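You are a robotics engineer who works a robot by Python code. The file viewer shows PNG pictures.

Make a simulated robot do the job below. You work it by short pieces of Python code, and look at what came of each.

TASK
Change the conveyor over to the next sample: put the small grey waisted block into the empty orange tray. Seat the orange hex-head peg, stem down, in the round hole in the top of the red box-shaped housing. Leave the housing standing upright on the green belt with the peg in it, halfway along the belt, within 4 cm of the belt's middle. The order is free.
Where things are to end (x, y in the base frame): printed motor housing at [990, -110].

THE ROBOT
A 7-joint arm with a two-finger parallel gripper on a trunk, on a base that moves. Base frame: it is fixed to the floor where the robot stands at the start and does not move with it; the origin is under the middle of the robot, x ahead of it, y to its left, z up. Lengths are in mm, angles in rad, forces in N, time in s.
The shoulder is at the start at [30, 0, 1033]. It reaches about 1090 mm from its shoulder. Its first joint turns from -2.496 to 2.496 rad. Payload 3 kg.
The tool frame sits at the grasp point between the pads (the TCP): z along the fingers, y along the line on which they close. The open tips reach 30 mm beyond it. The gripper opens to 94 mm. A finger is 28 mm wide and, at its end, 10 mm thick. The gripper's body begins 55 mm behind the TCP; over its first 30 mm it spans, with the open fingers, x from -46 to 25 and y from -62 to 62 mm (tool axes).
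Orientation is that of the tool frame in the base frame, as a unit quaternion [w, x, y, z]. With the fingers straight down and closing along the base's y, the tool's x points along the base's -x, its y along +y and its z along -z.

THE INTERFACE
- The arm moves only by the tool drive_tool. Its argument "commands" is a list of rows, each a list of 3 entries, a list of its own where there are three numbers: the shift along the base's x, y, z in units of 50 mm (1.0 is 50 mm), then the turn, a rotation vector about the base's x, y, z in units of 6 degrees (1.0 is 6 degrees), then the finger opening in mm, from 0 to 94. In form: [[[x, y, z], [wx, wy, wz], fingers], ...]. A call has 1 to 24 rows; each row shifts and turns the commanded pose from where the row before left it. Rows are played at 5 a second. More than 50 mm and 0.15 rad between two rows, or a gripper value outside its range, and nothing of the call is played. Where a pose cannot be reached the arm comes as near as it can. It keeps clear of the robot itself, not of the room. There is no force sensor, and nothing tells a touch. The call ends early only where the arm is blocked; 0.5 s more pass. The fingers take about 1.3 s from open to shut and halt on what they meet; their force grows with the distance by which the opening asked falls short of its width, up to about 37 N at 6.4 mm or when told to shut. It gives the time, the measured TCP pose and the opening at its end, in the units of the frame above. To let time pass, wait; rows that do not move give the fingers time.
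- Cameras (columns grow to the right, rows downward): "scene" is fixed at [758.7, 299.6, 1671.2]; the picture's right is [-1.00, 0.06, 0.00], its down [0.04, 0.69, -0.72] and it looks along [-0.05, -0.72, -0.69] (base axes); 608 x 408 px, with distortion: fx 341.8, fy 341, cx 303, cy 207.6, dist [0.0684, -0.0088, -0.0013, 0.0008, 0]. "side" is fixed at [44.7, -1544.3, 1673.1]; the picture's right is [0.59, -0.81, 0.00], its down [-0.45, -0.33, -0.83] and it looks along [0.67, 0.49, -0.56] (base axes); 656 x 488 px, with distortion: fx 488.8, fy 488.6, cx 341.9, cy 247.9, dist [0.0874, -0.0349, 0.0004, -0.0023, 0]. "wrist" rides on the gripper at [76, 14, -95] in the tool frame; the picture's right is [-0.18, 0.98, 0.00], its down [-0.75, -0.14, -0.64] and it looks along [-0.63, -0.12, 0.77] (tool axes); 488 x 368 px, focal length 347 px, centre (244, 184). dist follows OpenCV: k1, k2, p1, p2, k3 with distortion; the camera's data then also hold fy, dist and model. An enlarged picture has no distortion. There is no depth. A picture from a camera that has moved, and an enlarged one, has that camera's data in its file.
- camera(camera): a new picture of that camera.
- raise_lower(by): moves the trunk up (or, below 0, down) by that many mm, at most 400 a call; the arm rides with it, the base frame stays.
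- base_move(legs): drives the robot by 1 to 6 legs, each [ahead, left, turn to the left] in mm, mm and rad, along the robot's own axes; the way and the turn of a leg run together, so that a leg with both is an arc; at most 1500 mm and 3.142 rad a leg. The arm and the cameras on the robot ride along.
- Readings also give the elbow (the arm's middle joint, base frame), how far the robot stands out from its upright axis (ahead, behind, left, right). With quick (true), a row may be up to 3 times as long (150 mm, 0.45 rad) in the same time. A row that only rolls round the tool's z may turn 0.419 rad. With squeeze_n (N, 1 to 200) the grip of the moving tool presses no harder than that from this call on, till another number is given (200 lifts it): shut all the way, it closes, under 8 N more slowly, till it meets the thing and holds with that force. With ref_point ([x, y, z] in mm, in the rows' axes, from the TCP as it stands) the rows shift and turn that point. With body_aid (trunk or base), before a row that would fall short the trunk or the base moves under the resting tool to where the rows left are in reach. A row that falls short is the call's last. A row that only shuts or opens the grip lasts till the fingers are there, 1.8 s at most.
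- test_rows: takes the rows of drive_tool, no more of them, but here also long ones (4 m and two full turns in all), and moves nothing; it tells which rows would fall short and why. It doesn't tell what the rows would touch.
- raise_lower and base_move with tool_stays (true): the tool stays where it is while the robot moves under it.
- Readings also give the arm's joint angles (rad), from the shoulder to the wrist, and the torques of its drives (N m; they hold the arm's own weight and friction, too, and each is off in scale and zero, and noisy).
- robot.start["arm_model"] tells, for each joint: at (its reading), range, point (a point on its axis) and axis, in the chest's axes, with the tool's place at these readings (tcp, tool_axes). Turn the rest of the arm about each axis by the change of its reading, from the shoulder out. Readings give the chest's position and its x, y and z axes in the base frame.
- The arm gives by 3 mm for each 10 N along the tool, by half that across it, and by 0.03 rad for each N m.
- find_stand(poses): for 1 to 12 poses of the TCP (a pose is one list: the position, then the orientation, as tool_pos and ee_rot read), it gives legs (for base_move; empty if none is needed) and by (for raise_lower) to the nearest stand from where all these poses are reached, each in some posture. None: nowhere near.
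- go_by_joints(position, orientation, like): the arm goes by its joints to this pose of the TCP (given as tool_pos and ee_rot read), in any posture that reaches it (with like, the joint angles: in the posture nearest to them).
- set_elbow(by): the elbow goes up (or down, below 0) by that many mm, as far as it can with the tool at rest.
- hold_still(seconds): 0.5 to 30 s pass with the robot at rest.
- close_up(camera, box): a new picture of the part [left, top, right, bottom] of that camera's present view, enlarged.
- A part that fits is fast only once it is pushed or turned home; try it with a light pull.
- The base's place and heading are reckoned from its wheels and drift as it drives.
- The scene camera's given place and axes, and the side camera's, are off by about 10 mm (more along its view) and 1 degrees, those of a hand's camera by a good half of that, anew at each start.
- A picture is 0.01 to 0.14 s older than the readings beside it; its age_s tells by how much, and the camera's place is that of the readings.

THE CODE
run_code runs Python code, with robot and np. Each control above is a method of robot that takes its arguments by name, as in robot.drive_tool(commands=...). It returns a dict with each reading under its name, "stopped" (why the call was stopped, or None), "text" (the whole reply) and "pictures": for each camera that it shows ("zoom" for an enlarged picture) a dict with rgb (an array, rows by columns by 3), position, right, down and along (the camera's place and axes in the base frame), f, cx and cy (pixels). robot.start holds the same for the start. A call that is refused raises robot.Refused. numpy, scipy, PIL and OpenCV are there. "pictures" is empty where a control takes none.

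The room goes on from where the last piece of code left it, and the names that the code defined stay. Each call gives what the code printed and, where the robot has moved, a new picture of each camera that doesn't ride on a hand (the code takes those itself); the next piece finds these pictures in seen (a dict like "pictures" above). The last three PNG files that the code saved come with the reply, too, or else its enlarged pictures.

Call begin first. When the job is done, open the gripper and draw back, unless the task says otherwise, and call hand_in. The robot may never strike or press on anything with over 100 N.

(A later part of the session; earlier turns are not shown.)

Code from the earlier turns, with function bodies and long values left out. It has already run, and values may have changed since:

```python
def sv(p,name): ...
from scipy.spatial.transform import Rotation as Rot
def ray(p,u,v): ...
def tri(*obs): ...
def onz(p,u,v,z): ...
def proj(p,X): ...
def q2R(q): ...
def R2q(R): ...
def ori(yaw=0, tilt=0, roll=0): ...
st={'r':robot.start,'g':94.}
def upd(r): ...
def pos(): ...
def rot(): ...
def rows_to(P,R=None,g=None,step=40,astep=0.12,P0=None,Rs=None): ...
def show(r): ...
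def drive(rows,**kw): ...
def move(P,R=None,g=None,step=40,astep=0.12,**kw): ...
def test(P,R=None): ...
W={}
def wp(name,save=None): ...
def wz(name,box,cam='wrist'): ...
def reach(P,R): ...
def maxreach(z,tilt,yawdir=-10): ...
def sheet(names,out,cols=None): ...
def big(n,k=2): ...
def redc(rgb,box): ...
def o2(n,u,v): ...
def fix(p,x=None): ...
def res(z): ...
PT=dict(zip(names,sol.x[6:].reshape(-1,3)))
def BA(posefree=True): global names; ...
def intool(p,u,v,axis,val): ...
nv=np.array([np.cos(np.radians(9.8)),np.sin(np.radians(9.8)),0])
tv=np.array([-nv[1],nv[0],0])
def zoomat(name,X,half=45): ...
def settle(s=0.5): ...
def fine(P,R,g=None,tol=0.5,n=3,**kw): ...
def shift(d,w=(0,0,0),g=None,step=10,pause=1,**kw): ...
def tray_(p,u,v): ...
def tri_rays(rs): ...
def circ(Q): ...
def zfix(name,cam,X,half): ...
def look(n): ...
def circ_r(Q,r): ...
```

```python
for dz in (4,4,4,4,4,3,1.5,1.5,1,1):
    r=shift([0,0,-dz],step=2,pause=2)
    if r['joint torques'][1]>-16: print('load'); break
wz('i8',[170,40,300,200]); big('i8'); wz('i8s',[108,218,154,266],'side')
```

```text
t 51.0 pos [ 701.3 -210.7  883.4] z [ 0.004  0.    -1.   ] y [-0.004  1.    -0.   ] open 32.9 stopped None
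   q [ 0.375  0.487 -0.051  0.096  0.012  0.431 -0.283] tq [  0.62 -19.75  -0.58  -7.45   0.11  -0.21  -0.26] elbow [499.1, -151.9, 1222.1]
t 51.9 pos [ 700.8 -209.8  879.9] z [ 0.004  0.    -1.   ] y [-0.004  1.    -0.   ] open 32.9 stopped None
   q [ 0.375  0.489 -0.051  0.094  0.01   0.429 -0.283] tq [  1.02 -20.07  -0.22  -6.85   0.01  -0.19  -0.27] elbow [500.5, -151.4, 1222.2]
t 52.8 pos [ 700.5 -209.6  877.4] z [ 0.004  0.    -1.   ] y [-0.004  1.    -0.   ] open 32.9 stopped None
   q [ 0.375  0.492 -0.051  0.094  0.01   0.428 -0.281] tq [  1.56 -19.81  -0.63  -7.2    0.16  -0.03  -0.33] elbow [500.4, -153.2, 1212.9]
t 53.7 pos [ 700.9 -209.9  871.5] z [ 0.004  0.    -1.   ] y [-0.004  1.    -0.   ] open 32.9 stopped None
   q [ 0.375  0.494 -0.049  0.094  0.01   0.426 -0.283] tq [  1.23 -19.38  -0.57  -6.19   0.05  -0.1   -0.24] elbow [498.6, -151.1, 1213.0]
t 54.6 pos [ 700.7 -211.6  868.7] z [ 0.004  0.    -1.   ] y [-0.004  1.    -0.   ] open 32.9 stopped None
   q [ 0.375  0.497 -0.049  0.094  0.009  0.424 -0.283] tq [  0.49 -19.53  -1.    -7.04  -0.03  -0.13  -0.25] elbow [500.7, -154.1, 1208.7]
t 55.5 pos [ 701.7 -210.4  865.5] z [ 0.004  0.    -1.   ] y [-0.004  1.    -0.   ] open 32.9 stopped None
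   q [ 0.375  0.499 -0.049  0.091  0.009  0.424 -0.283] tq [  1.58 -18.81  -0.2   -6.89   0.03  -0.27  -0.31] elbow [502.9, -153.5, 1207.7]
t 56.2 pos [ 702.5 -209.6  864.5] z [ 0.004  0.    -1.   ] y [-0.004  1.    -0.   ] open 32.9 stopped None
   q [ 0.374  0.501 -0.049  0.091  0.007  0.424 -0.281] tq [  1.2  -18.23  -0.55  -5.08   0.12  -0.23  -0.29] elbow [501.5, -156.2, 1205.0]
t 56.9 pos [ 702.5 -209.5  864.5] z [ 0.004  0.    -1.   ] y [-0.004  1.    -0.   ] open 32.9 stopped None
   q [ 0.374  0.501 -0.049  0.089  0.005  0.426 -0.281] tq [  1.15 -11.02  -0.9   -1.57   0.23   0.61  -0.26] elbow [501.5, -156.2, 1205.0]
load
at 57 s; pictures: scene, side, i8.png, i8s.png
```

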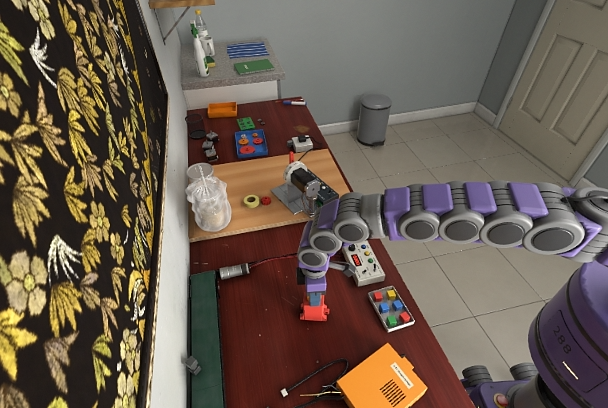

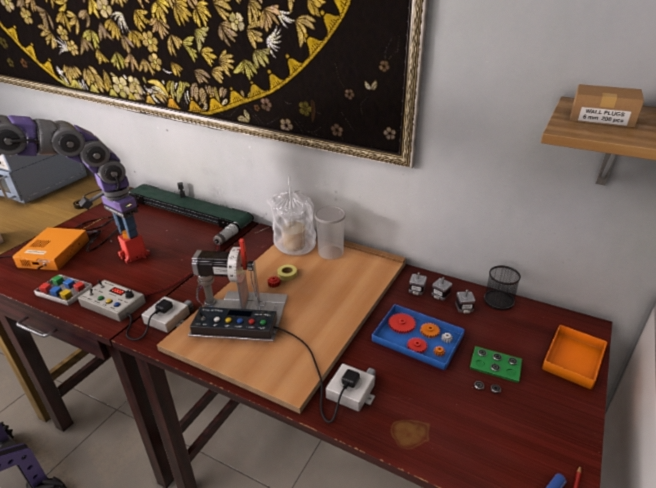

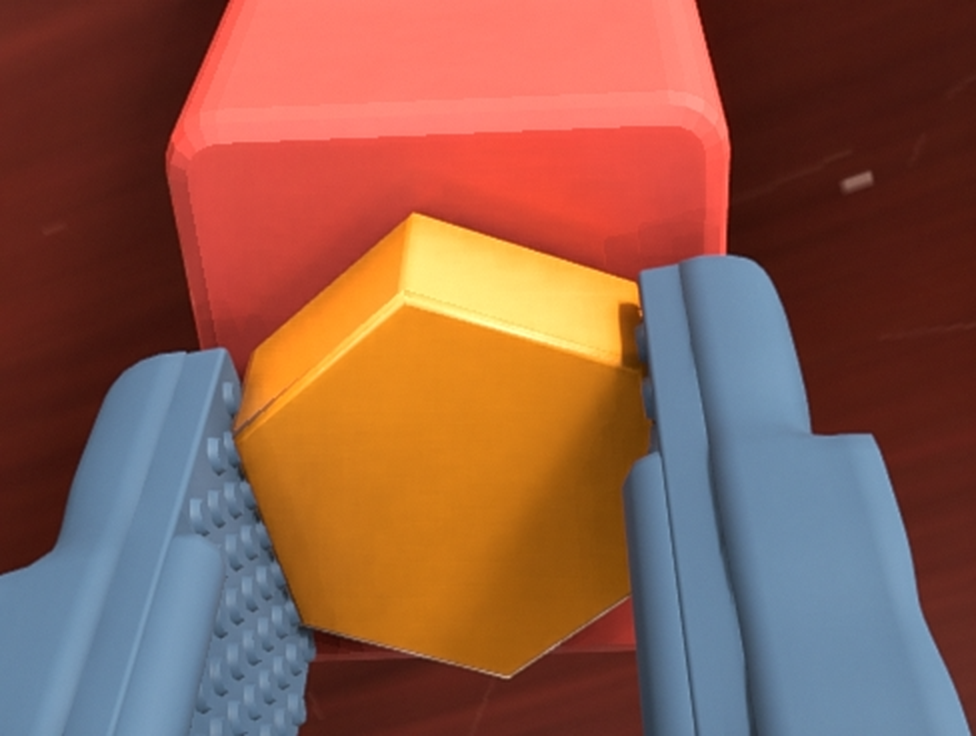

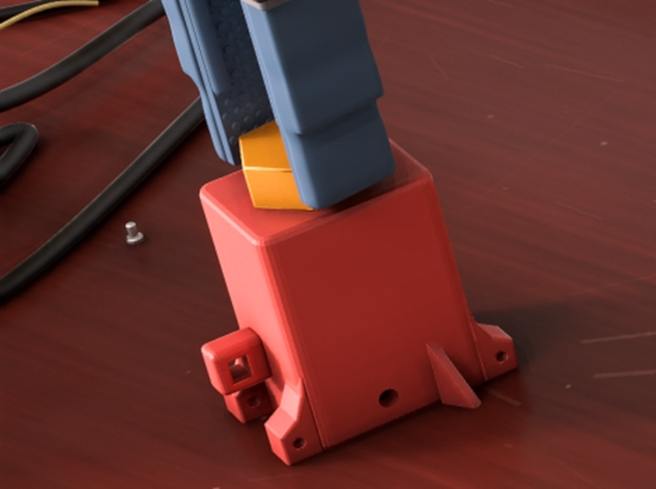

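```python
shift([0,0,1.0],step=2,pause=1)
drive([[[0,0,0],[0,0,0],50.]]*2)
wz('i9s',[114,218,148,250],'side')
shift([0,0,50],step=15,pause=1)
wz('i10s',[114,218,148,250],'side'); wz('i10c',[295,282,337,314],'scene')
```

```text
t 57.6 pos [ 702.4 -209.8  864.5] z [ 0.004  0.    -1.   ] y [-0.004  1.    -0.   ] open 32.9 stopped None
   q [ 0.375  0.501 -0.049  0.091  0.007  0.424 -0.283] tq [  1.07 -14.97  -0.49  -3.84   0.08   0.49  -0.27] elbow [502.4, -153.0, 1202.3]
t 58.6 pos [ 700.9 -211.4  862.9] z [ 0.004  0.    -1.   ] y [-0.004  1.    -0.   ] open 49.6 stopped None
   q [ 0.374  0.501 -0.049  0.091  0.007  0.424 -0.281] tq [  1.66 -19.65  -0.45  -7.09   0.11  -0.19  -0.34] elbow [502.9, -151.2, 1204.5]
t 59.8 pos [ 700.  -211.1  914.2] z [ 0.004  0.    -1.   ] y [-0.004  1.    -0.   ] open 49.6 stopped None
   q [ 0.372  0.468 -0.047  0.101  0.017  0.443 -0.286] tq [  1.08 -19.95  -0.46  -5.93  -0.06  -0.4   -0.31] elbow [497.6, -150.4, 1247.2]
at 60 s; pictures: scene, side, i9s.png, i10s.png, i10c.png
```

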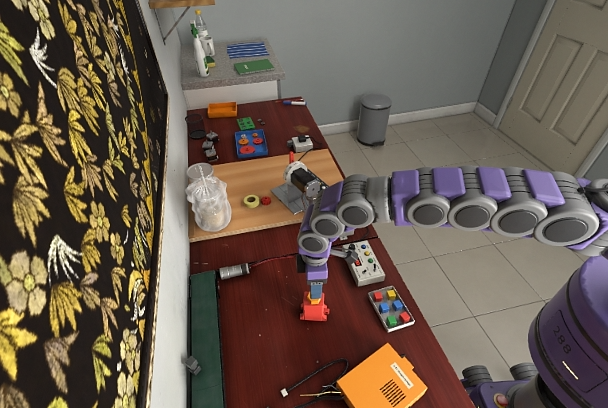

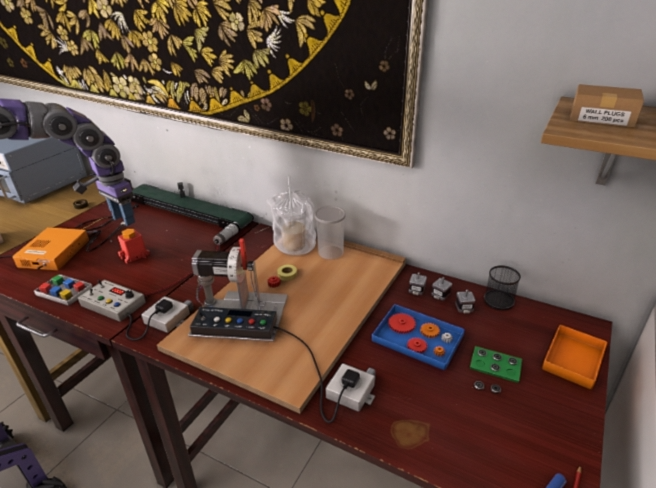

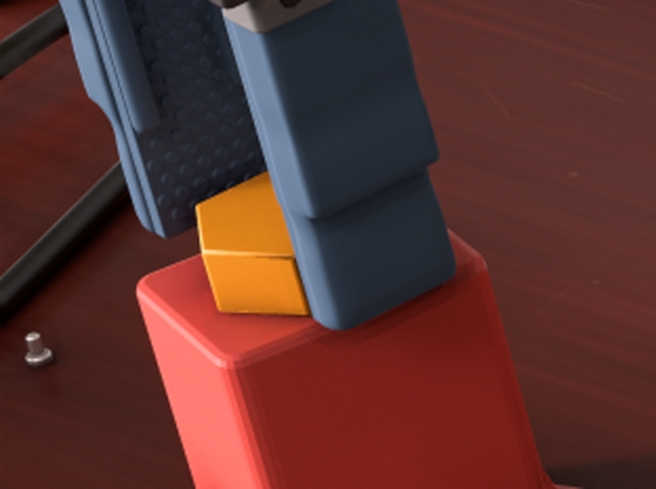

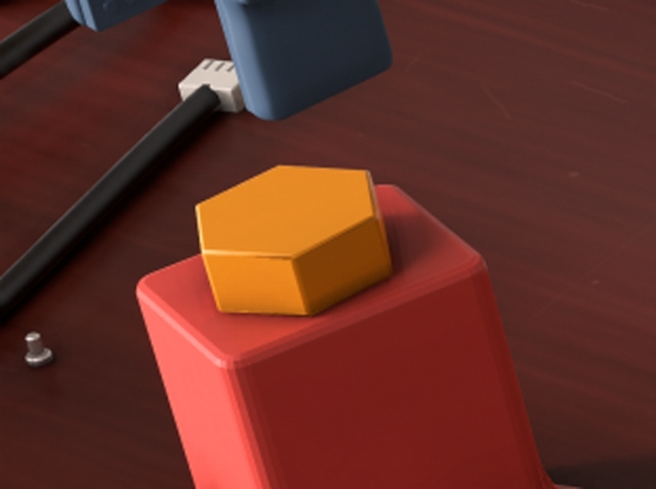

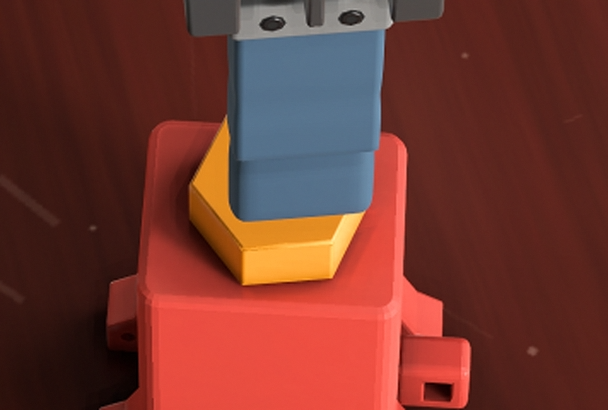

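```python
move((690,-211,980),g=94)
test((330,-400,1000),ori(0,-10))
move((330,-400,1000),ori(0,-10)); settle(); wp('l1')
test((330,0,1000),ori(0,-15))
```

```text
t 60.7 pos [ 691.2 -209.5  977.8] z [ 0.004  0.    -1.   ] y [-0.004  1.    -0.   ] open 94.1 stopped None
   q [ 0.368  0.421 -0.042  0.122  0.028  0.463 -0.297] tq [  0.77 -20.22  -0.1   -5.14   0.    -0.51  -0.31] elbow [481.6, -149.6, 1301.1]
every row is in reach
t 63.5 pos [ 329.5 -399.9 1002.4] z [-0.171  0.    -0.985] y [0. 1. 0.] open 94.1 stopped None
   q [ 0.819  0.239  0.045  0.4   -0.246  0.318 -0.716] tq [  1.09 -14.98  -1.38  -6.56  -0.09   0.11  -0.29] elbow [270.1, -286.3, 1410.1]
every row is in reach
at 64 s; pictures: scene, side, l1.png
```

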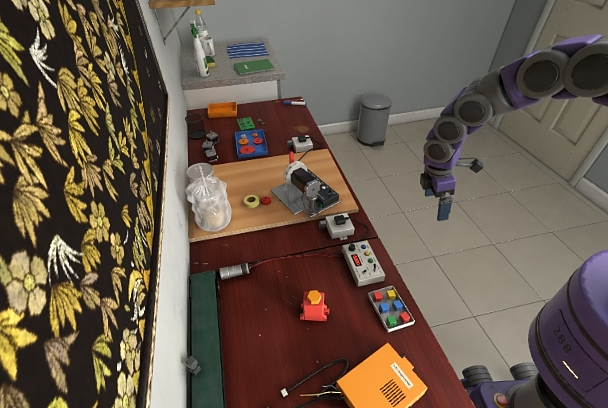

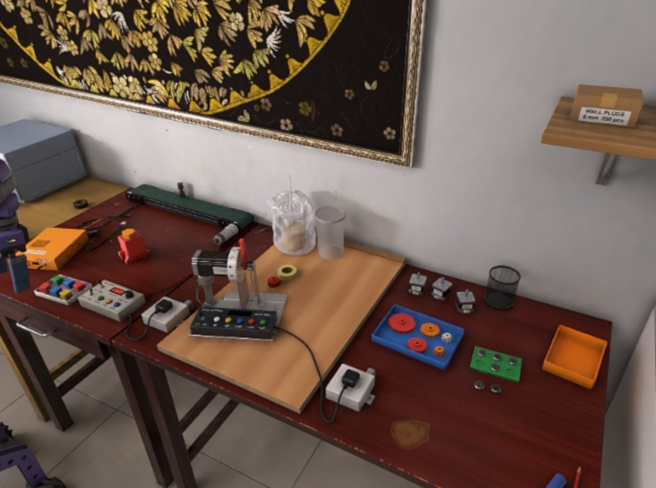

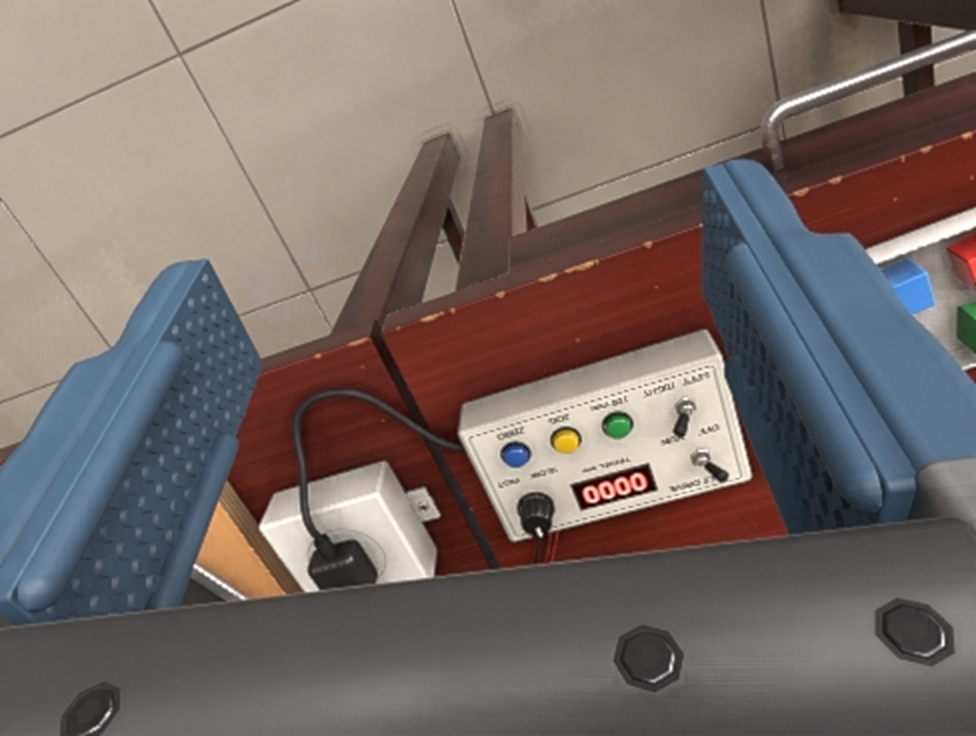

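```python
p=fix(W['l1'])
def nt(X): return np.array([X@nv,X@tv,X[2]])
for n,u,v,z in [('legA1',487,118,0),('legA2',511,109,0),('legB1',425,143,0),('legB2',447,133,0),('edge',385,330,752),('edge',900,155,752),('handle',790,105,690),('handle',950,52,690)]:
    X=onz(p,u/2,v/2,z); print(n,X,nt(X))
test((380,-200,1000),ori(10,-35))
move((380,-200,1000),ori(10,-35)); settle(); wp('l2')
```

```text
legA1 [ 467.574 -453.481    0.   ] [ 383.564 -526.449    0.   ]
legA2 [ 461.62 -415.34    0.  ] [ 384.189 -487.851    0.   ]
legB1 [ 485.93  -555.248    0.   ] [ 384.331 -629.855    0.   ]
legB2 [ 477.691 -518.293    0.   ] [ 382.502 -592.037    0.   ]
edge [ 439.396 -483.079  752.   ] [ 350.76  -550.819  752.   ]
edge [ 391.642 -208.797  752.   ] [ 350.387 -272.412  752.   ]
handle [ 372.543 -240.338  690.   ] [ 326.199 -300.242  690.   ]
handle [ 360.99  -157.847  690.   ] [ 328.855 -216.988  690.   ]
every row is in reach
t 65.7 pos [ 381.1 -199.  1000.3] z [-0.566 -0.11  -0.817] y [-0.18   0.984 -0.008] open 94.1 stopped None
   q [ 0.445  0.258 -0.145  0.4   -0.072  0.431 -0.438] tq [  1.53 -14.11   0.28  -5.21  -0.54   0.26  -0.34] elbow [401.4, -105.4, 1382.4]
at 66 s; pictures: scene, side, l2.png
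```

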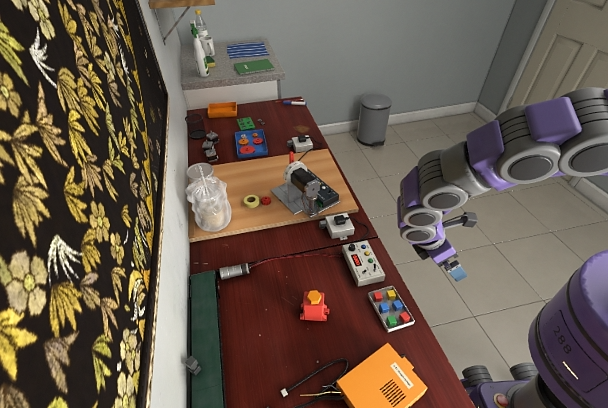

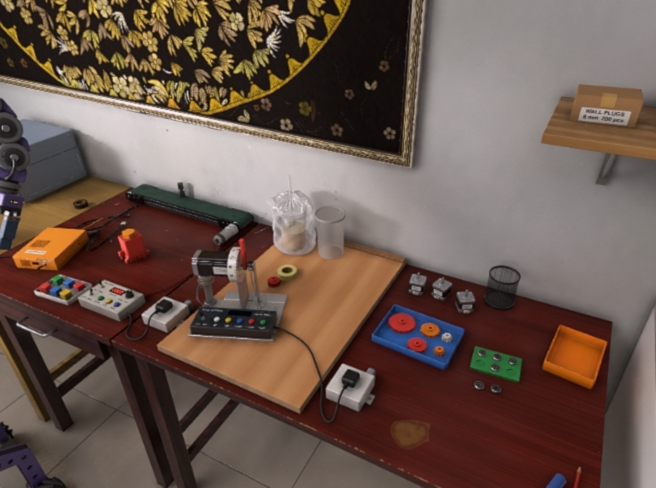

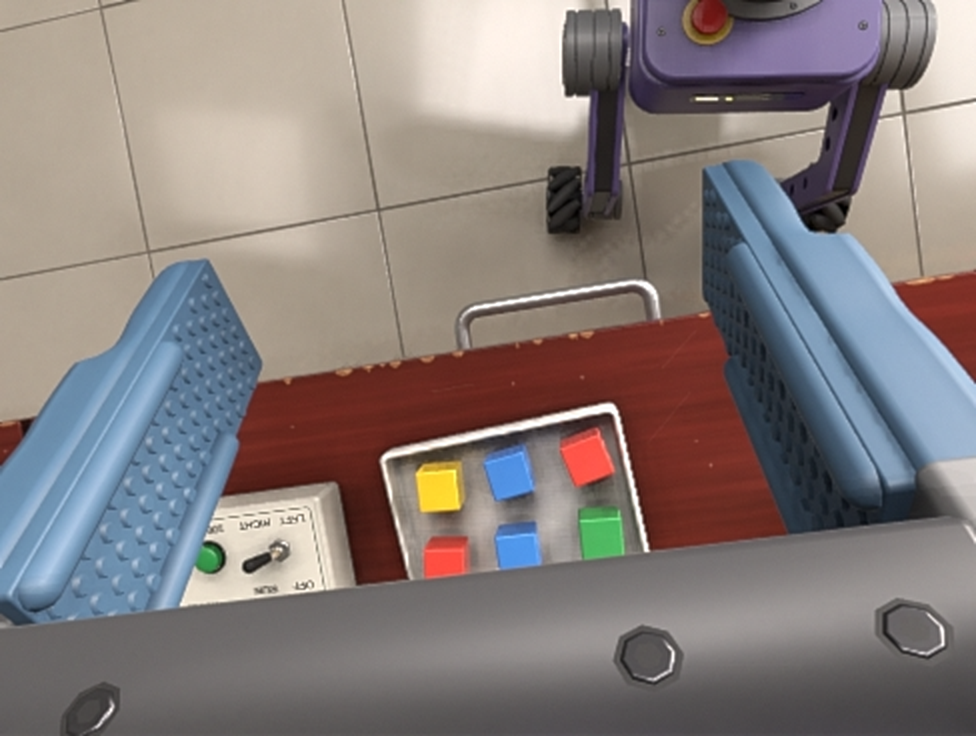

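```python
p=fix(W['l2'])
for n,u,v,z in [('wheel out front',549,230,55),('wheel in front',580,232,55),('wheel rear',565,167,55),('leg front',603,220,100),('knee',605,195,200),('hip out',564,90,330),('body front',730,112,300),('left wheel',835,228,55),('hipL',935,30,330)]:
    print(n,onz(p,u/2,v/2,z))
print(st['r']['stands out'],st['r']['trunk travel left (down, up)'])
print(onz(fix(W['l1']),845/2,10/2,55))
def vtest(P,R,na,ta,hd=9.8,dz=0):
    B=nv*na+tv*ta; Rz=Rot.from_euler('z',-hd,degrees=True)
    Pv=Rz.apply(np.array(P,float)-B)-[0,0,dz]; Rv=Rz*R
    mid=np.array([650,0,1000.]); Rm=ori(0,30)
    rows=rows_to(mid,Rm,step=150,astep=.4)+rows_to(Pv,Rv,step=60,astep=.2,P0=mid,Rs=Rm)
    return robot.test_rows(commands=rows)['text'][:150]
BL=np.array([1011.8,-61.8,835.])
for na in (60,90,120):
  for yaw,tilt in ((-15,50),(-15,60),(32,50),(-30,55)):
    R=ori(yaw,tilt); P=BL-R.apply([0,0,22])
    print(na,yaw,tilt,vtest(P,R,na,-250,dz=-110))
  for tilt in (35,45,55):
    R=ori(9.8,tilt); P=np.array([990,-110,845.])
    print(na,'housing',tilt,vtest(P,R,na,-250,dz=-110))
```

```text
wheel out front [ 262.818 -206.389   55.   ]
wheel in front [ 265.768 -160.22    55.   ]
wheel rear [ 170.654 -184.507   55.   ]
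leg front [ 253.503 -129.095  100.   ]
knee [ 233.881 -132.604  200.   ]
hip out [ 141.378 -186.651  330.   ]
body front [159.871  -3.922 300.   ]
left wheel [260.043 202.826  55.   ]
hipL [ 89.87  189.519 330.   ]
[564.0, 298.0, 271.0, 269.0] [-125.0, 265.0]
[412.697  43.314  55.   ]
60 -15 50 every row is in reach
60 -15 60 every row is in reach
60 32 50 every row is in reach
60 -30 55 would fall short: row 8 (row 8: the arm can't take that pose from this posture; short by 17.0 mm and 0.052 rad; no clear posture reaches the last pose
60 housing 35 every row is in reach
60 housing 45 every row is in reach
60 housing 55 every row is in reach
90 -15 50 every row is in reach
90 -15 60 every row is in reach
90 32 50 every row is in reach
90 -30 55 every row is in reach
90 housing 35 every row is in reach
90 housing 45 every row is in reach
90 housing 55 every row is in reach
120 -15 50 every row is in reach
120 -15 60 every row is in reach
120 32 50 every row is in reach
120 -30 55 every row is in reach
120 housing 35 every row is in reach
120 housing 45 every row is in reach
120 housing 55 every row is in reach
at 66 s; pictures: scene, side
```

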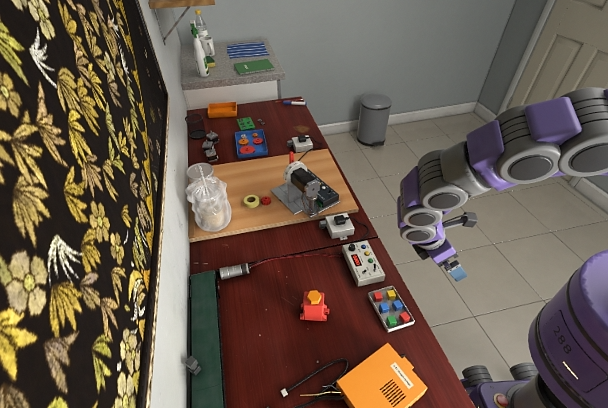

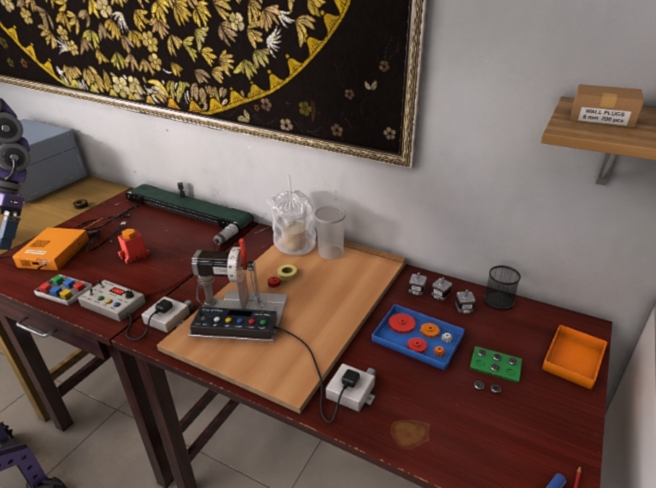

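```python
move((480,-150,1100),ori(10,-30))
r=upd(robot.raise_lower(by=-100)); print(r['text'])
wp('l3')
```

```text
t 67.4 pos [ 478.4 -149.1 1101.9] z [-0.498 -0.089 -0.863] y [-0.177  0.984  0.001] open 94.1 stopped None
   q [ 0.361  0.257 -0.129  0.279 -0.014  0.578 -0.403] tq [  1.58 -15.79   1.2   -7.03  -0.43   0.45  -0.36] elbow [410.1, -68.4, 1433.2]
t: 69.8
tool_pos: [478.4, -148.5, 1053.6]
ee_rot: [-0.258, -0.086, 0.962, -0.023]
opening: 94.1
joint angles: [0.4, 0.26, -0.162, 0.284, 0.031, 0.562, -0.407]
joint torques: [1.65, -14.53, 1.75, -5.82, -0.46, 0.46, -0.23]
elbow: [414.3, -68.7, 1388.6]
out of reach, approached as far as the arm can: row 1
trunk travel left (down, up): [-91.0, 299.0]
robot x, y, heading: [-0.4, 2.3, -0.002]
stands out: [636.0, 298.0, 271.0, 269.0]
chest position: [3.7, -0.9, 1083.3]
chest axes: [[1.0, 0.0, -0.0026], [0.0, 1.0, 0.0003], [0.0026, -0.0003, 1.0]]
at 70 s; pictures: scene, side, l3.png
```

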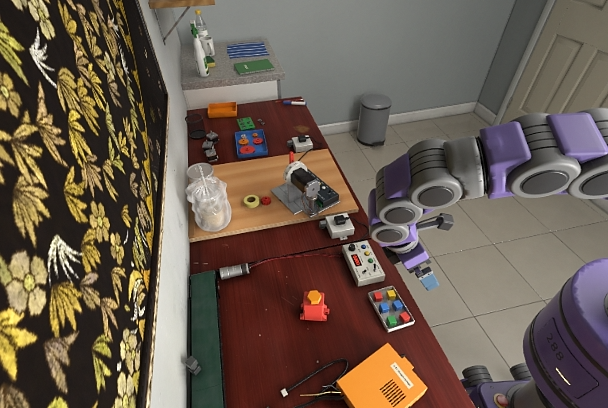

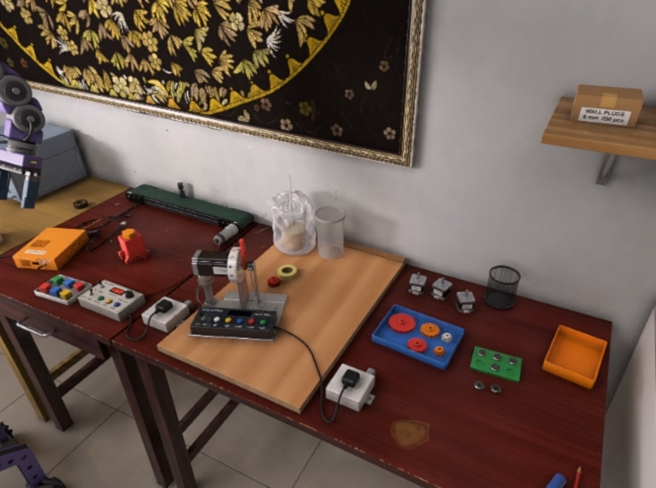

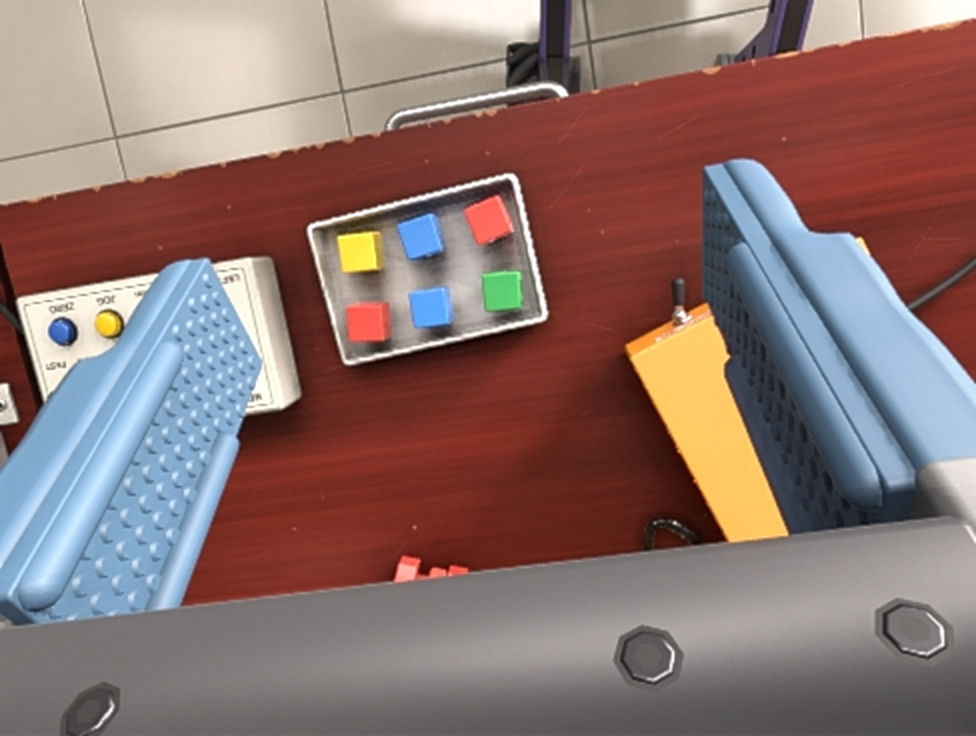

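```python
print(onz(fix(W['l3']),522/2,42/2,55))
move((520,-150,1080),ori(10,10)); print(st['r']['chest position'],st['r']['trunk travel left (down, up)'])
r=upd(robot.raise_lower(by=-60)); print(r['text'])
```

```text
[ 168.152 -189.852   55.   ]
t 71.5 pos [ 521.1 -148.9 1079.3] z [ 0.168  0.027 -0.985] y [-0.178  0.984 -0.003] open 94.1 stopped None
   q [ 0.333  0.143  0.003  0.429  0.098  0.281 -0.574] tq [  1.33 -12.72  -0.06  -8.1    0.07   0.49  -0.29] elbow [314.1, -97.7, 1458.7]
[1.9, -1.3, 1083.7] [-91.0, 299.0]
t: 72.8
tool_pos: [520.9, -148.5, 1020.6]
ee_rot: [0.088, -0.088, 0.992, 0.006]
opening: 94.1
joint angles: [0.337, 0.143, 0.003, 0.429, 0.105, 0.279, -0.581]
joint torques: [0.7, -13.27, -0.26, -6.79, 0.09, -0.02, -0.32]
elbow: [312.4, -94.3, 1396.5]
trunk travel left (down, up): [-31.0, 359.0]
robot x, y, heading: [-0.4, 2.3, -0.002]
stands out: [558.0, 298.0, 271.0, 269.0]
chest position: [1.9, -0.4, 1024.6]
chest axes: [[1.0, 0.0, -0.0021], [0.0, 1.0, 0.0004], [0.0021, -0.0004, 1.0]]
at 73 s; pictures: scene, side
```

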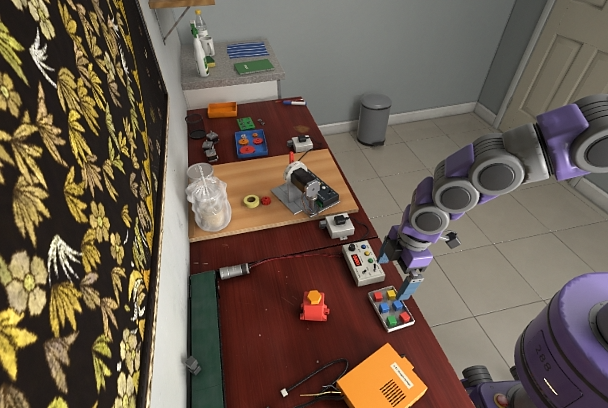

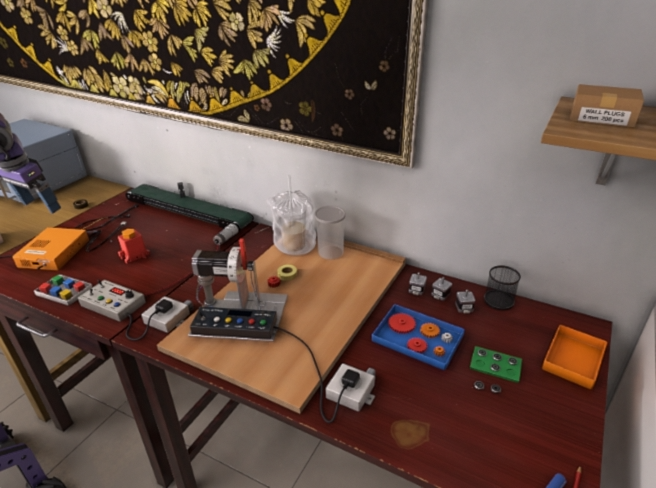

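```python
r=upd(robot.base_move(legs=[[0,0,0.173],[0,-260,0],[50,0,0]])); print(r['text'])
wp('m1')
```

```text
t: 76.5
tool_pos: [630.0, -303.9, 1019.6]
ee_rot: [0.087, -0.169, 0.982, 0.013]
opening: 94.1
joint angles: [0.344, 0.145, 0.007, 0.428, 0.101, 0.283, -0.588]
joint torques: [1.73, -13.56, -0.48, -5.69, 0.13, -0.48, -0.26]
elbow: [416.2, -299.9, 1396.1]
trunk travel left (down, up): [-31.0, 359.0]
robot x, y, heading: [93.5, -244.1, 0.163]
stands out: [558.0, 297.0, 261.0, 264.0]
chest position: [93.7, -239.8, 1024.7]
chest axes: [[0.9863, 0.1651, -0.0022], [-0.1651, 0.9863, -0.0061], [0.0011, 0.0063, 1.0]]
at 77 s; pictures: scene, side, m1.png
```

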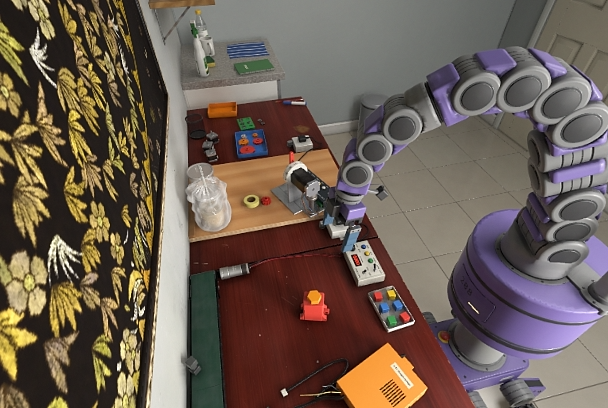

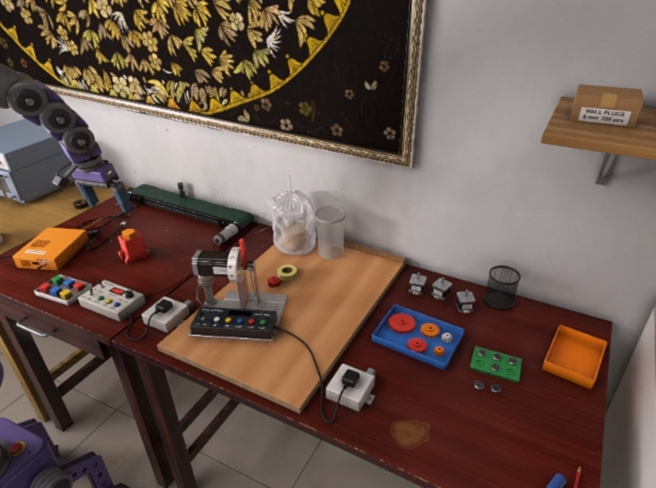

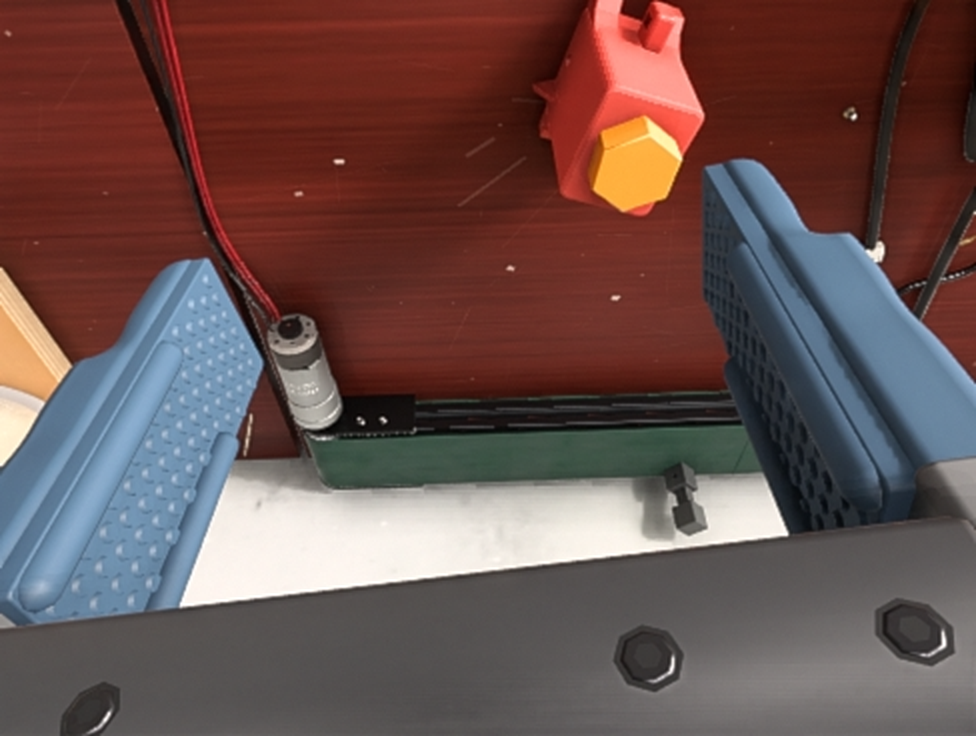

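```python
p=fix(W['m1'])
for k,(u,v) in dict(A=(615,298),B=(510,268),C=(339,161),C2=(298,193.5),s1=(361,421),s2=(383,420)).items(): print(k,onz(p,u/2,v/2,PT[k][2])-PT[k])
r=upd(robot.base_move(legs=[[40,0,0]])); print(r['robot x, y, heading'],r['stopped'])
move((800,-200,980),ori(15,25)); 
move((900,-110,920),ori(20,35)); settle(); wp('k1'); zoomat('k1z',(1011.8,-61.8,817),75); big('k1z')
```

```text
A [  1.467 -10.365   0.   ]
B [  0.608 -10.89    0.   ]
C [-0.216 -9.759  0.   ]
C2 [  0.035 -10.117   0.   ]
s1 [ 0.022 -9.922  0.   ]
s2 [ -0.19  -11.384   0.   ]
[132.8, -239.4, 0.164] None
t 80.2 pos [ 800.3 -207.1  980.5] z [ 0.408  0.116 -0.906] y [-0.258  0.966  0.008] open 94.1 stopped None
   q [ 0.169  0.225  0.005  0.377  0.222  0.182 -0.438] tq [  1.26 -15.52  -0.26  -5.96   0.24  -0.62  -0.37] elbow [525.9, -239.8, 1339.3]
t 82.1 pos [ 900.2 -107.8  917.7] z [ 0.538  0.19  -0.821] y [-0.343  0.939 -0.006] open 94.1 stopped None
   q [ 0.007  0.333  0.03   0.293  0.278  0.129 -0.48 ] tq [  0.48 -18.66  -1.26  -8.05   0.43  -0.64  -0.32] elbow [594.6, -180.0, 1249.6]
at 83 s; pictures: scene, side, k1.png, k1z.png
```

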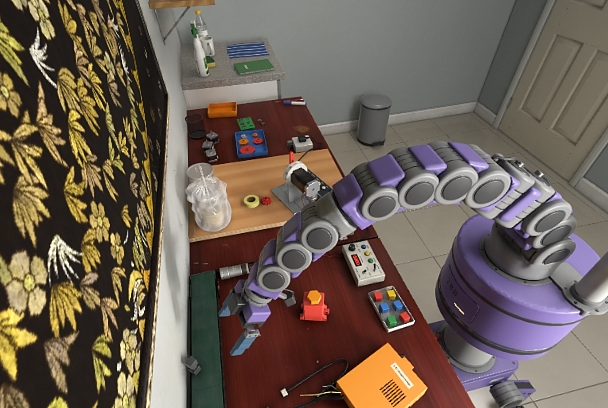

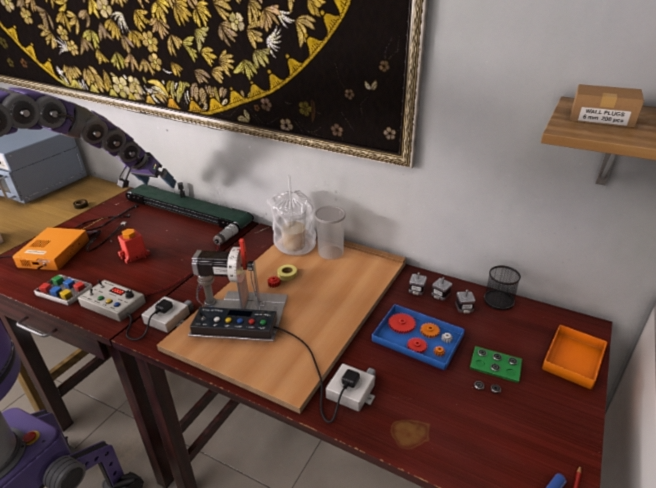

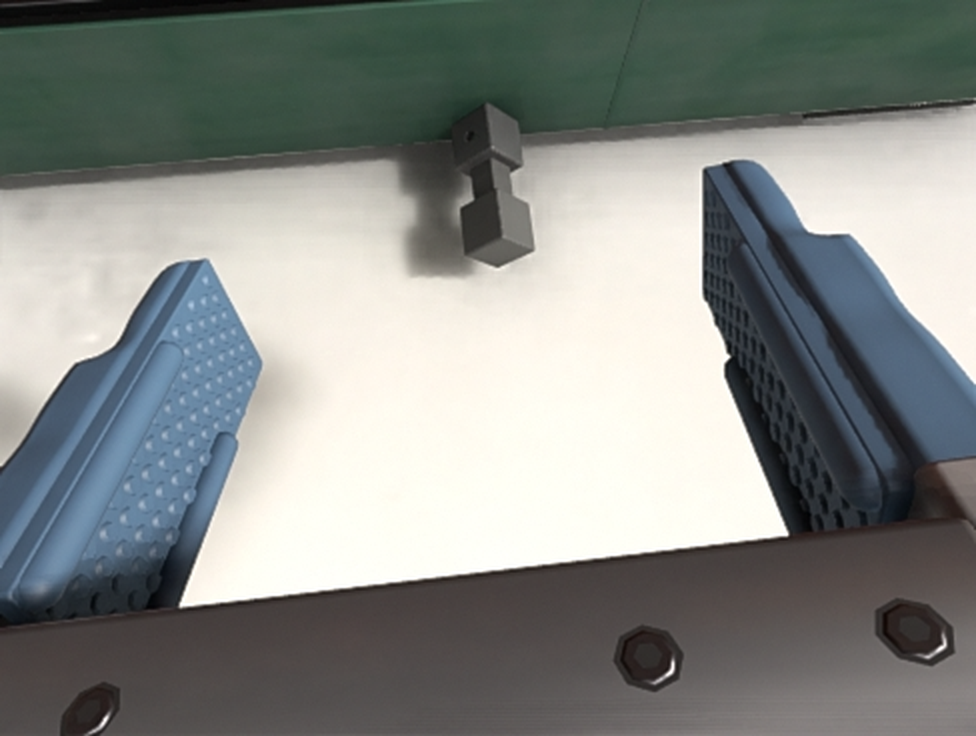

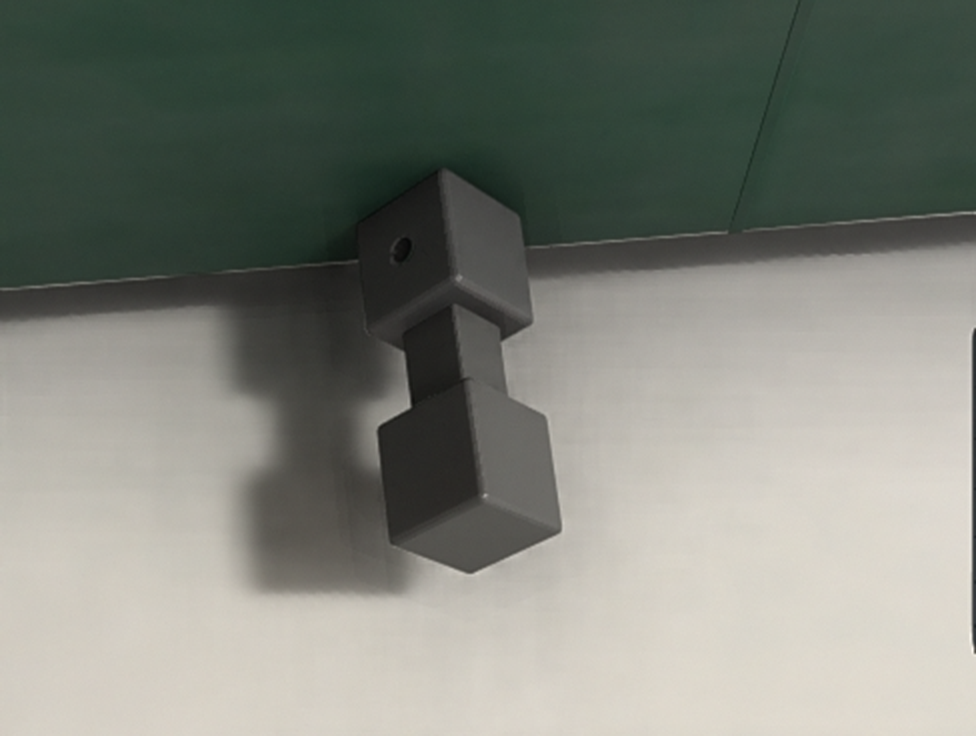

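```python
move((890,-20,900),ori(-15,45)); settle(); wp('k2'); zoomat('k2z',(1011.8,-71.8,817),75); big('k2z')
```

```text
t 84.2 pos [891.6 -21.5 900.4] z [ 0.686 -0.181 -0.705] y [0.26  0.966 0.005] open 94.1 stopped None
   q [ 0.422  0.38  -0.522  0.178 -0.475  0.243  1.389] tq [  1.82 -13.66   3.64  -7.06  -0.82  -0.21  -0.34] elbow [551.1, -69.6, 1179.2]
at 85 s; pictures: scene, side, k2.png, k2z.png
```

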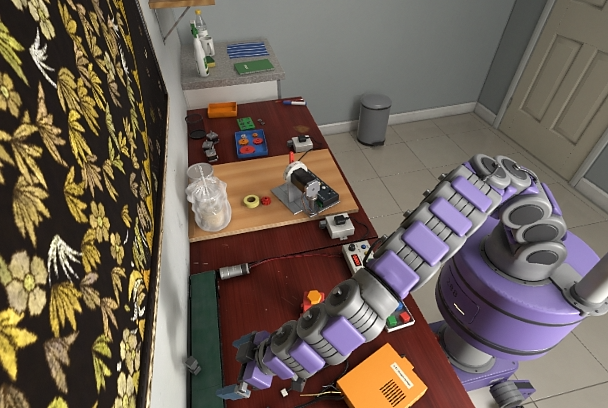

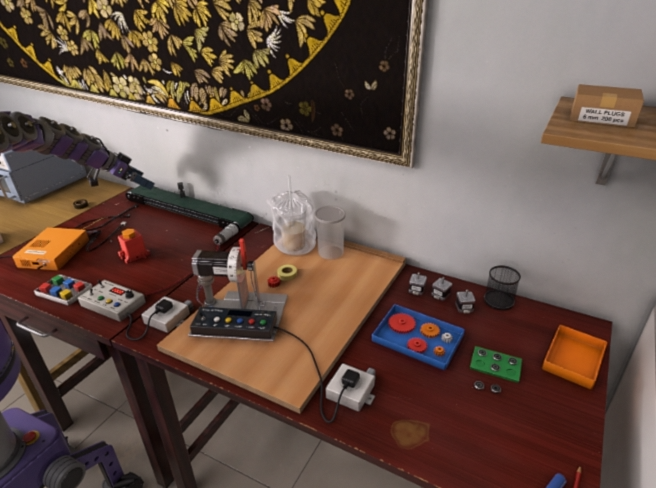

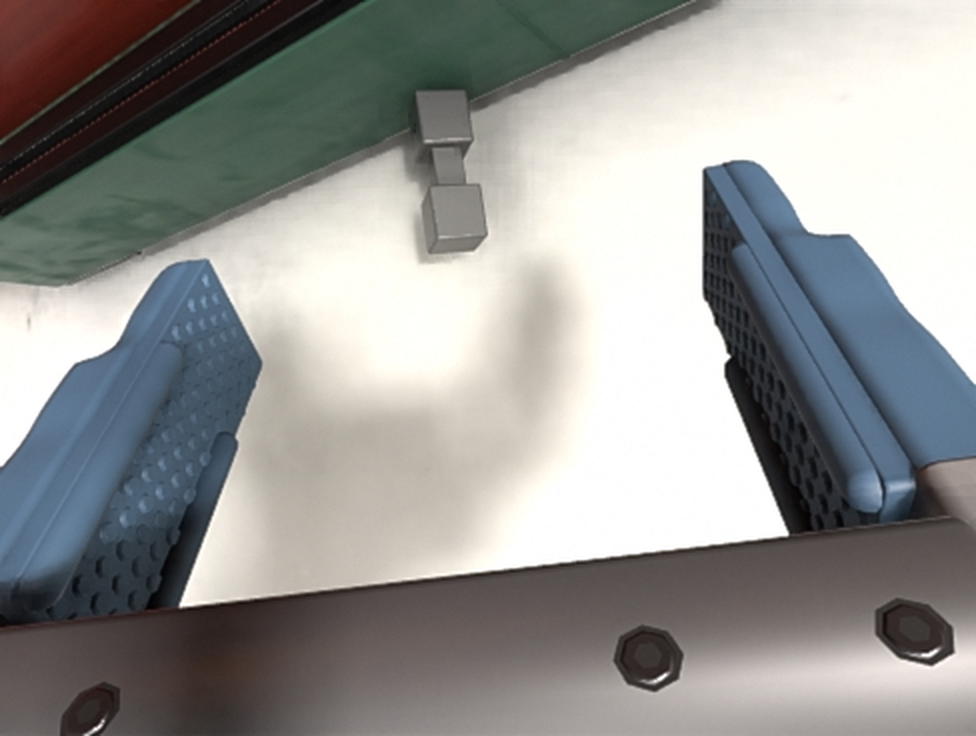

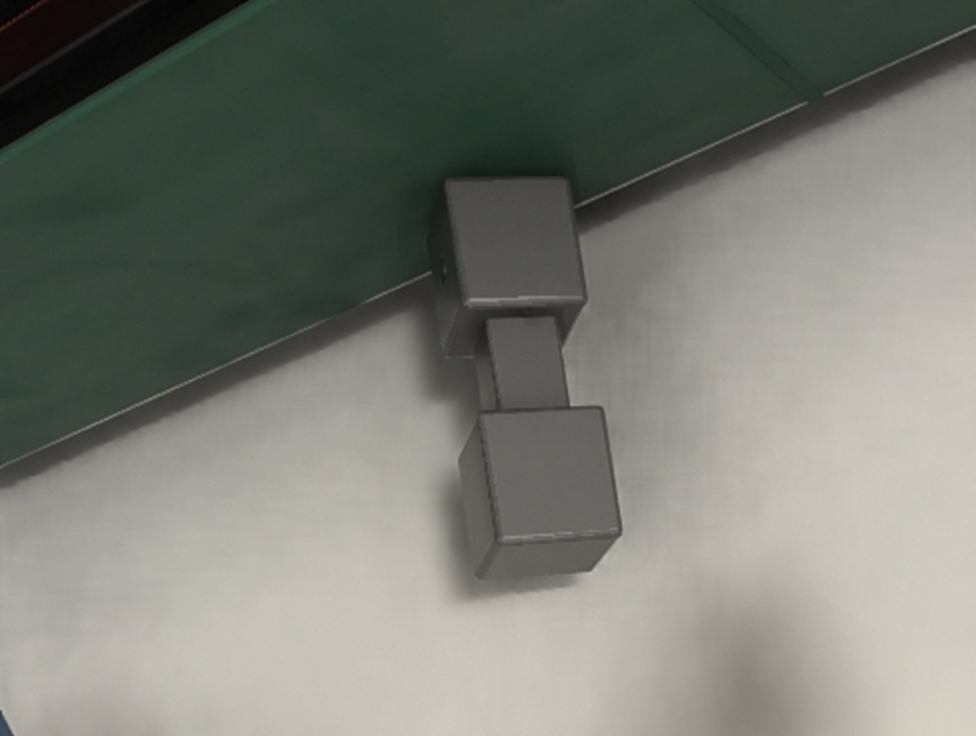

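```python
a,b=fix(W['k1z']),fix(W['k2z'])
KB={}
for k,(p1,p2) in dict(near=((485,497),(497,543)),left=((561,530),(622,534)),far=((471,573),(591,571)),right=((390,543),(479,579)),bot=((443,168),(446,179)),hole=((401,249),(443,269)),seam=((735,232),(815,99)),shadow=((255,590),(446,603))).items():
    X,e=tri((a,p1[0]/2,p1[1]/2),(b,p2[0]/2,p2[1]/2)); KB[k]=X; print(k,X,nt(X),e)
BC=(KB['near']+KB['left']+KB['far']+KB['right'])/4; print('centre',BC,nt(BC))
print('old shadow',[ (nt(X),e) for X,e in [tri((fix(W['b1z']),115,333),(fix(W['b2z']),614-488,318),(fix(W['b3z']),1160-976,360))]])
for u,v in [(0,32),(400,3)]: print('belt front',nt(onz(fix(W['k1']),u/2,v/2,KB['bot'][2])))
for u,v in [(0,177),(800,114)]: print('belt back',nt(onz(fix(W['k1']),u/2,v/2,KB['bot'][2])))
def clear(yaw,tilt,depth,g,zc):
    R=ori(yaw,tilt); P=np.array([BC[0],BC[1],zc])-R.apply([0,0,depth])
    f=[[x,s*y,z] for x in(-14,14) for s in(-1,1) for y,z in((g/2+10,30),(g/2+17,10),(g/2+20,-55))]
    bd=[[x,y,z] for x in(-46,25) for y in(-62,62) for z in(-55,-85)]
    return P,(P+R.apply(f)).dot(nv).max(),(P+R.apply(bd)).dot(nv).max()
for yaw in (-36,-20,-10,10,32):
    for tilt in (40,55,70): print(yaw,tilt,clear(yaw,tilt,24,32,835))
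```

```text
near [997.729 -68.655 846.278] [ 971.484 -237.476  846.278] [1.0, 1.0]
left [1009.638  -54.525  845.82 ] [ 985.625 -225.579  845.82 ] [1.1, 1.1]
far [1023.097  -65.367  846.17 ] [ 997.042 -238.554  846.17 ] [1.0, 1.0]
right [1012.983  -79.504  845.879] [ 984.67  -250.763  845.879] [1.1, 1.1]
bot [998.224 -68.72  792.535] [ 971.961 -237.625  792.535] [0.9, 0.9]
hole [1005.577  -74.666  801.393] [ 978.194 -244.736  801.393] [1.0, 1.0]
seam [1012.741  -17.602  791.808] [ 994.967 -189.723  791.808] [0.9, 0.9]
shadow [1036.326  -97.056  841.898] [1004.684 -272.033  841.898] [0.6, 0.6]
centre [1010.862  -67.013  846.037] [ 984.705 -238.093  846.037]
old shadow [(array([1008.626, -267.487,  839.414]), [0.6, 0.4, 0.7])]
belt front [ 922.183 -376.888  792.535]
belt front [ 922.28  -263.904  792.535]
belt back [ 991.197 -421.114  792.535]
belt back [ 993.318 -111.671  792.535]
-36 40 (array([998.381, -57.945, 853.385]), np.float64(1013.5103464847797), np.float64(1018.3180582037356))
-36 55 (array([994.957, -55.457, 848.766]), np.float64(1012.3695295716327), np.float64(1002.4322320219741))
-36 70 (array([992.616, -53.756, 843.208]), np.float64(1010.6136881362912), np.float64(988.3674175576476))
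-20 40 (array([996.365, -61.736, 853.385]), np.float64(1010.279576728776), np.float64(1002.030485306389))
-20 55 (array([992.388, -60.289, 848.766]), np.float64(1008.8595952899537), np.float64(982.2573051768724))
-20 70 (array([989.669, -59.299, 843.208]), np.float64(1006.6740892556666), np.float64(964.7507489103401))
-10 40 (array([995.669, -64.334, 853.385]), np.float64(1007.2315595190106), np.float64(991.0834796176075))
-10 55 (array([991.501, -63.599, 848.766]), np.float64(1005.6919347011834), np.float64(969.6442706093403))
-10 70 (array([988.652, -63.096, 843.208]), np.float64(1003.3222844804804), np.float64(950.662664395533))
10 40 (array([995.669, -69.691, 853.385]), np.float64(999.3770797680675), np.float64(969.3794020982875))
10 55 (array([991.501, -70.426, 848.766]), np.float64(997.7407242502294), np.float64(946.5932222754197))
10 70 (array([988.652, -70.929, 843.208]), np.float64(995.2221949506916), np.float64(926.4190501617053))
32 40 (array([997.779, -75.188, 853.385]), np.float64(1008.0293653334367), np.float64(993.7411482806408))
32 55 (array([994.19 , -77.431, 848.766]), np.float64(1006.5143026628988), np.float64(972.6439661112031))
32 70 (array([991.736, -78.964, 843.208]), np.float64(1004.1824562610683), np.float64(953.9651797806623))
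at 85 s; pictures: none, as the robot has not moved
```

```python
Rb=ori(8.5,48); CB=np.array([BC[0],BC[1],837.])
Pg=CB-Rb.apply([0,0,24]); print(Pg)
move(Pg-Rb.apply([0,0,80]),Rb,g=42,step=25,astep=0.08); settle()
move(Pg-Rb.apply([0,0,35]),Rb,step=12); settle()
wp('k3'); wz('k3z',[160,40,320,160]); big('k3z'); wz('k3c',[165,330,265,397],'scene')
```

```text
[993.222 -69.649 853.059]
t 86.9 pos [933.5 -77.8 907.5] z [ 0.732  0.11  -0.672] y [-0.148  0.989 -0.   ] open 49.8 stopped None
   q [ 0.154  0.353 -0.182  0.3   -0.414  0.012  0.667] tq [  1.23 -18.59   3.64  -7.74   0.09  -0.78  -0.37] elbow [590.3, -135.4, 1213.4]
t 88.9 pos [968.  -74.5 874.7] z [ 0.737  0.111 -0.667] y [-0.147  0.989  0.002] open 42.0 stopped None
   q [ 0.176  0.407 -0.176  0.241 -0.422  0.04   0.625] tq [  1.87 -18.53   0.56  -7.51  -0.09  -0.68  -0.31] elbow [616.0, -142.6, 1165.7]
at 89 s; pictures: scene, side, k3.png, k3z.png, k3c.png
```

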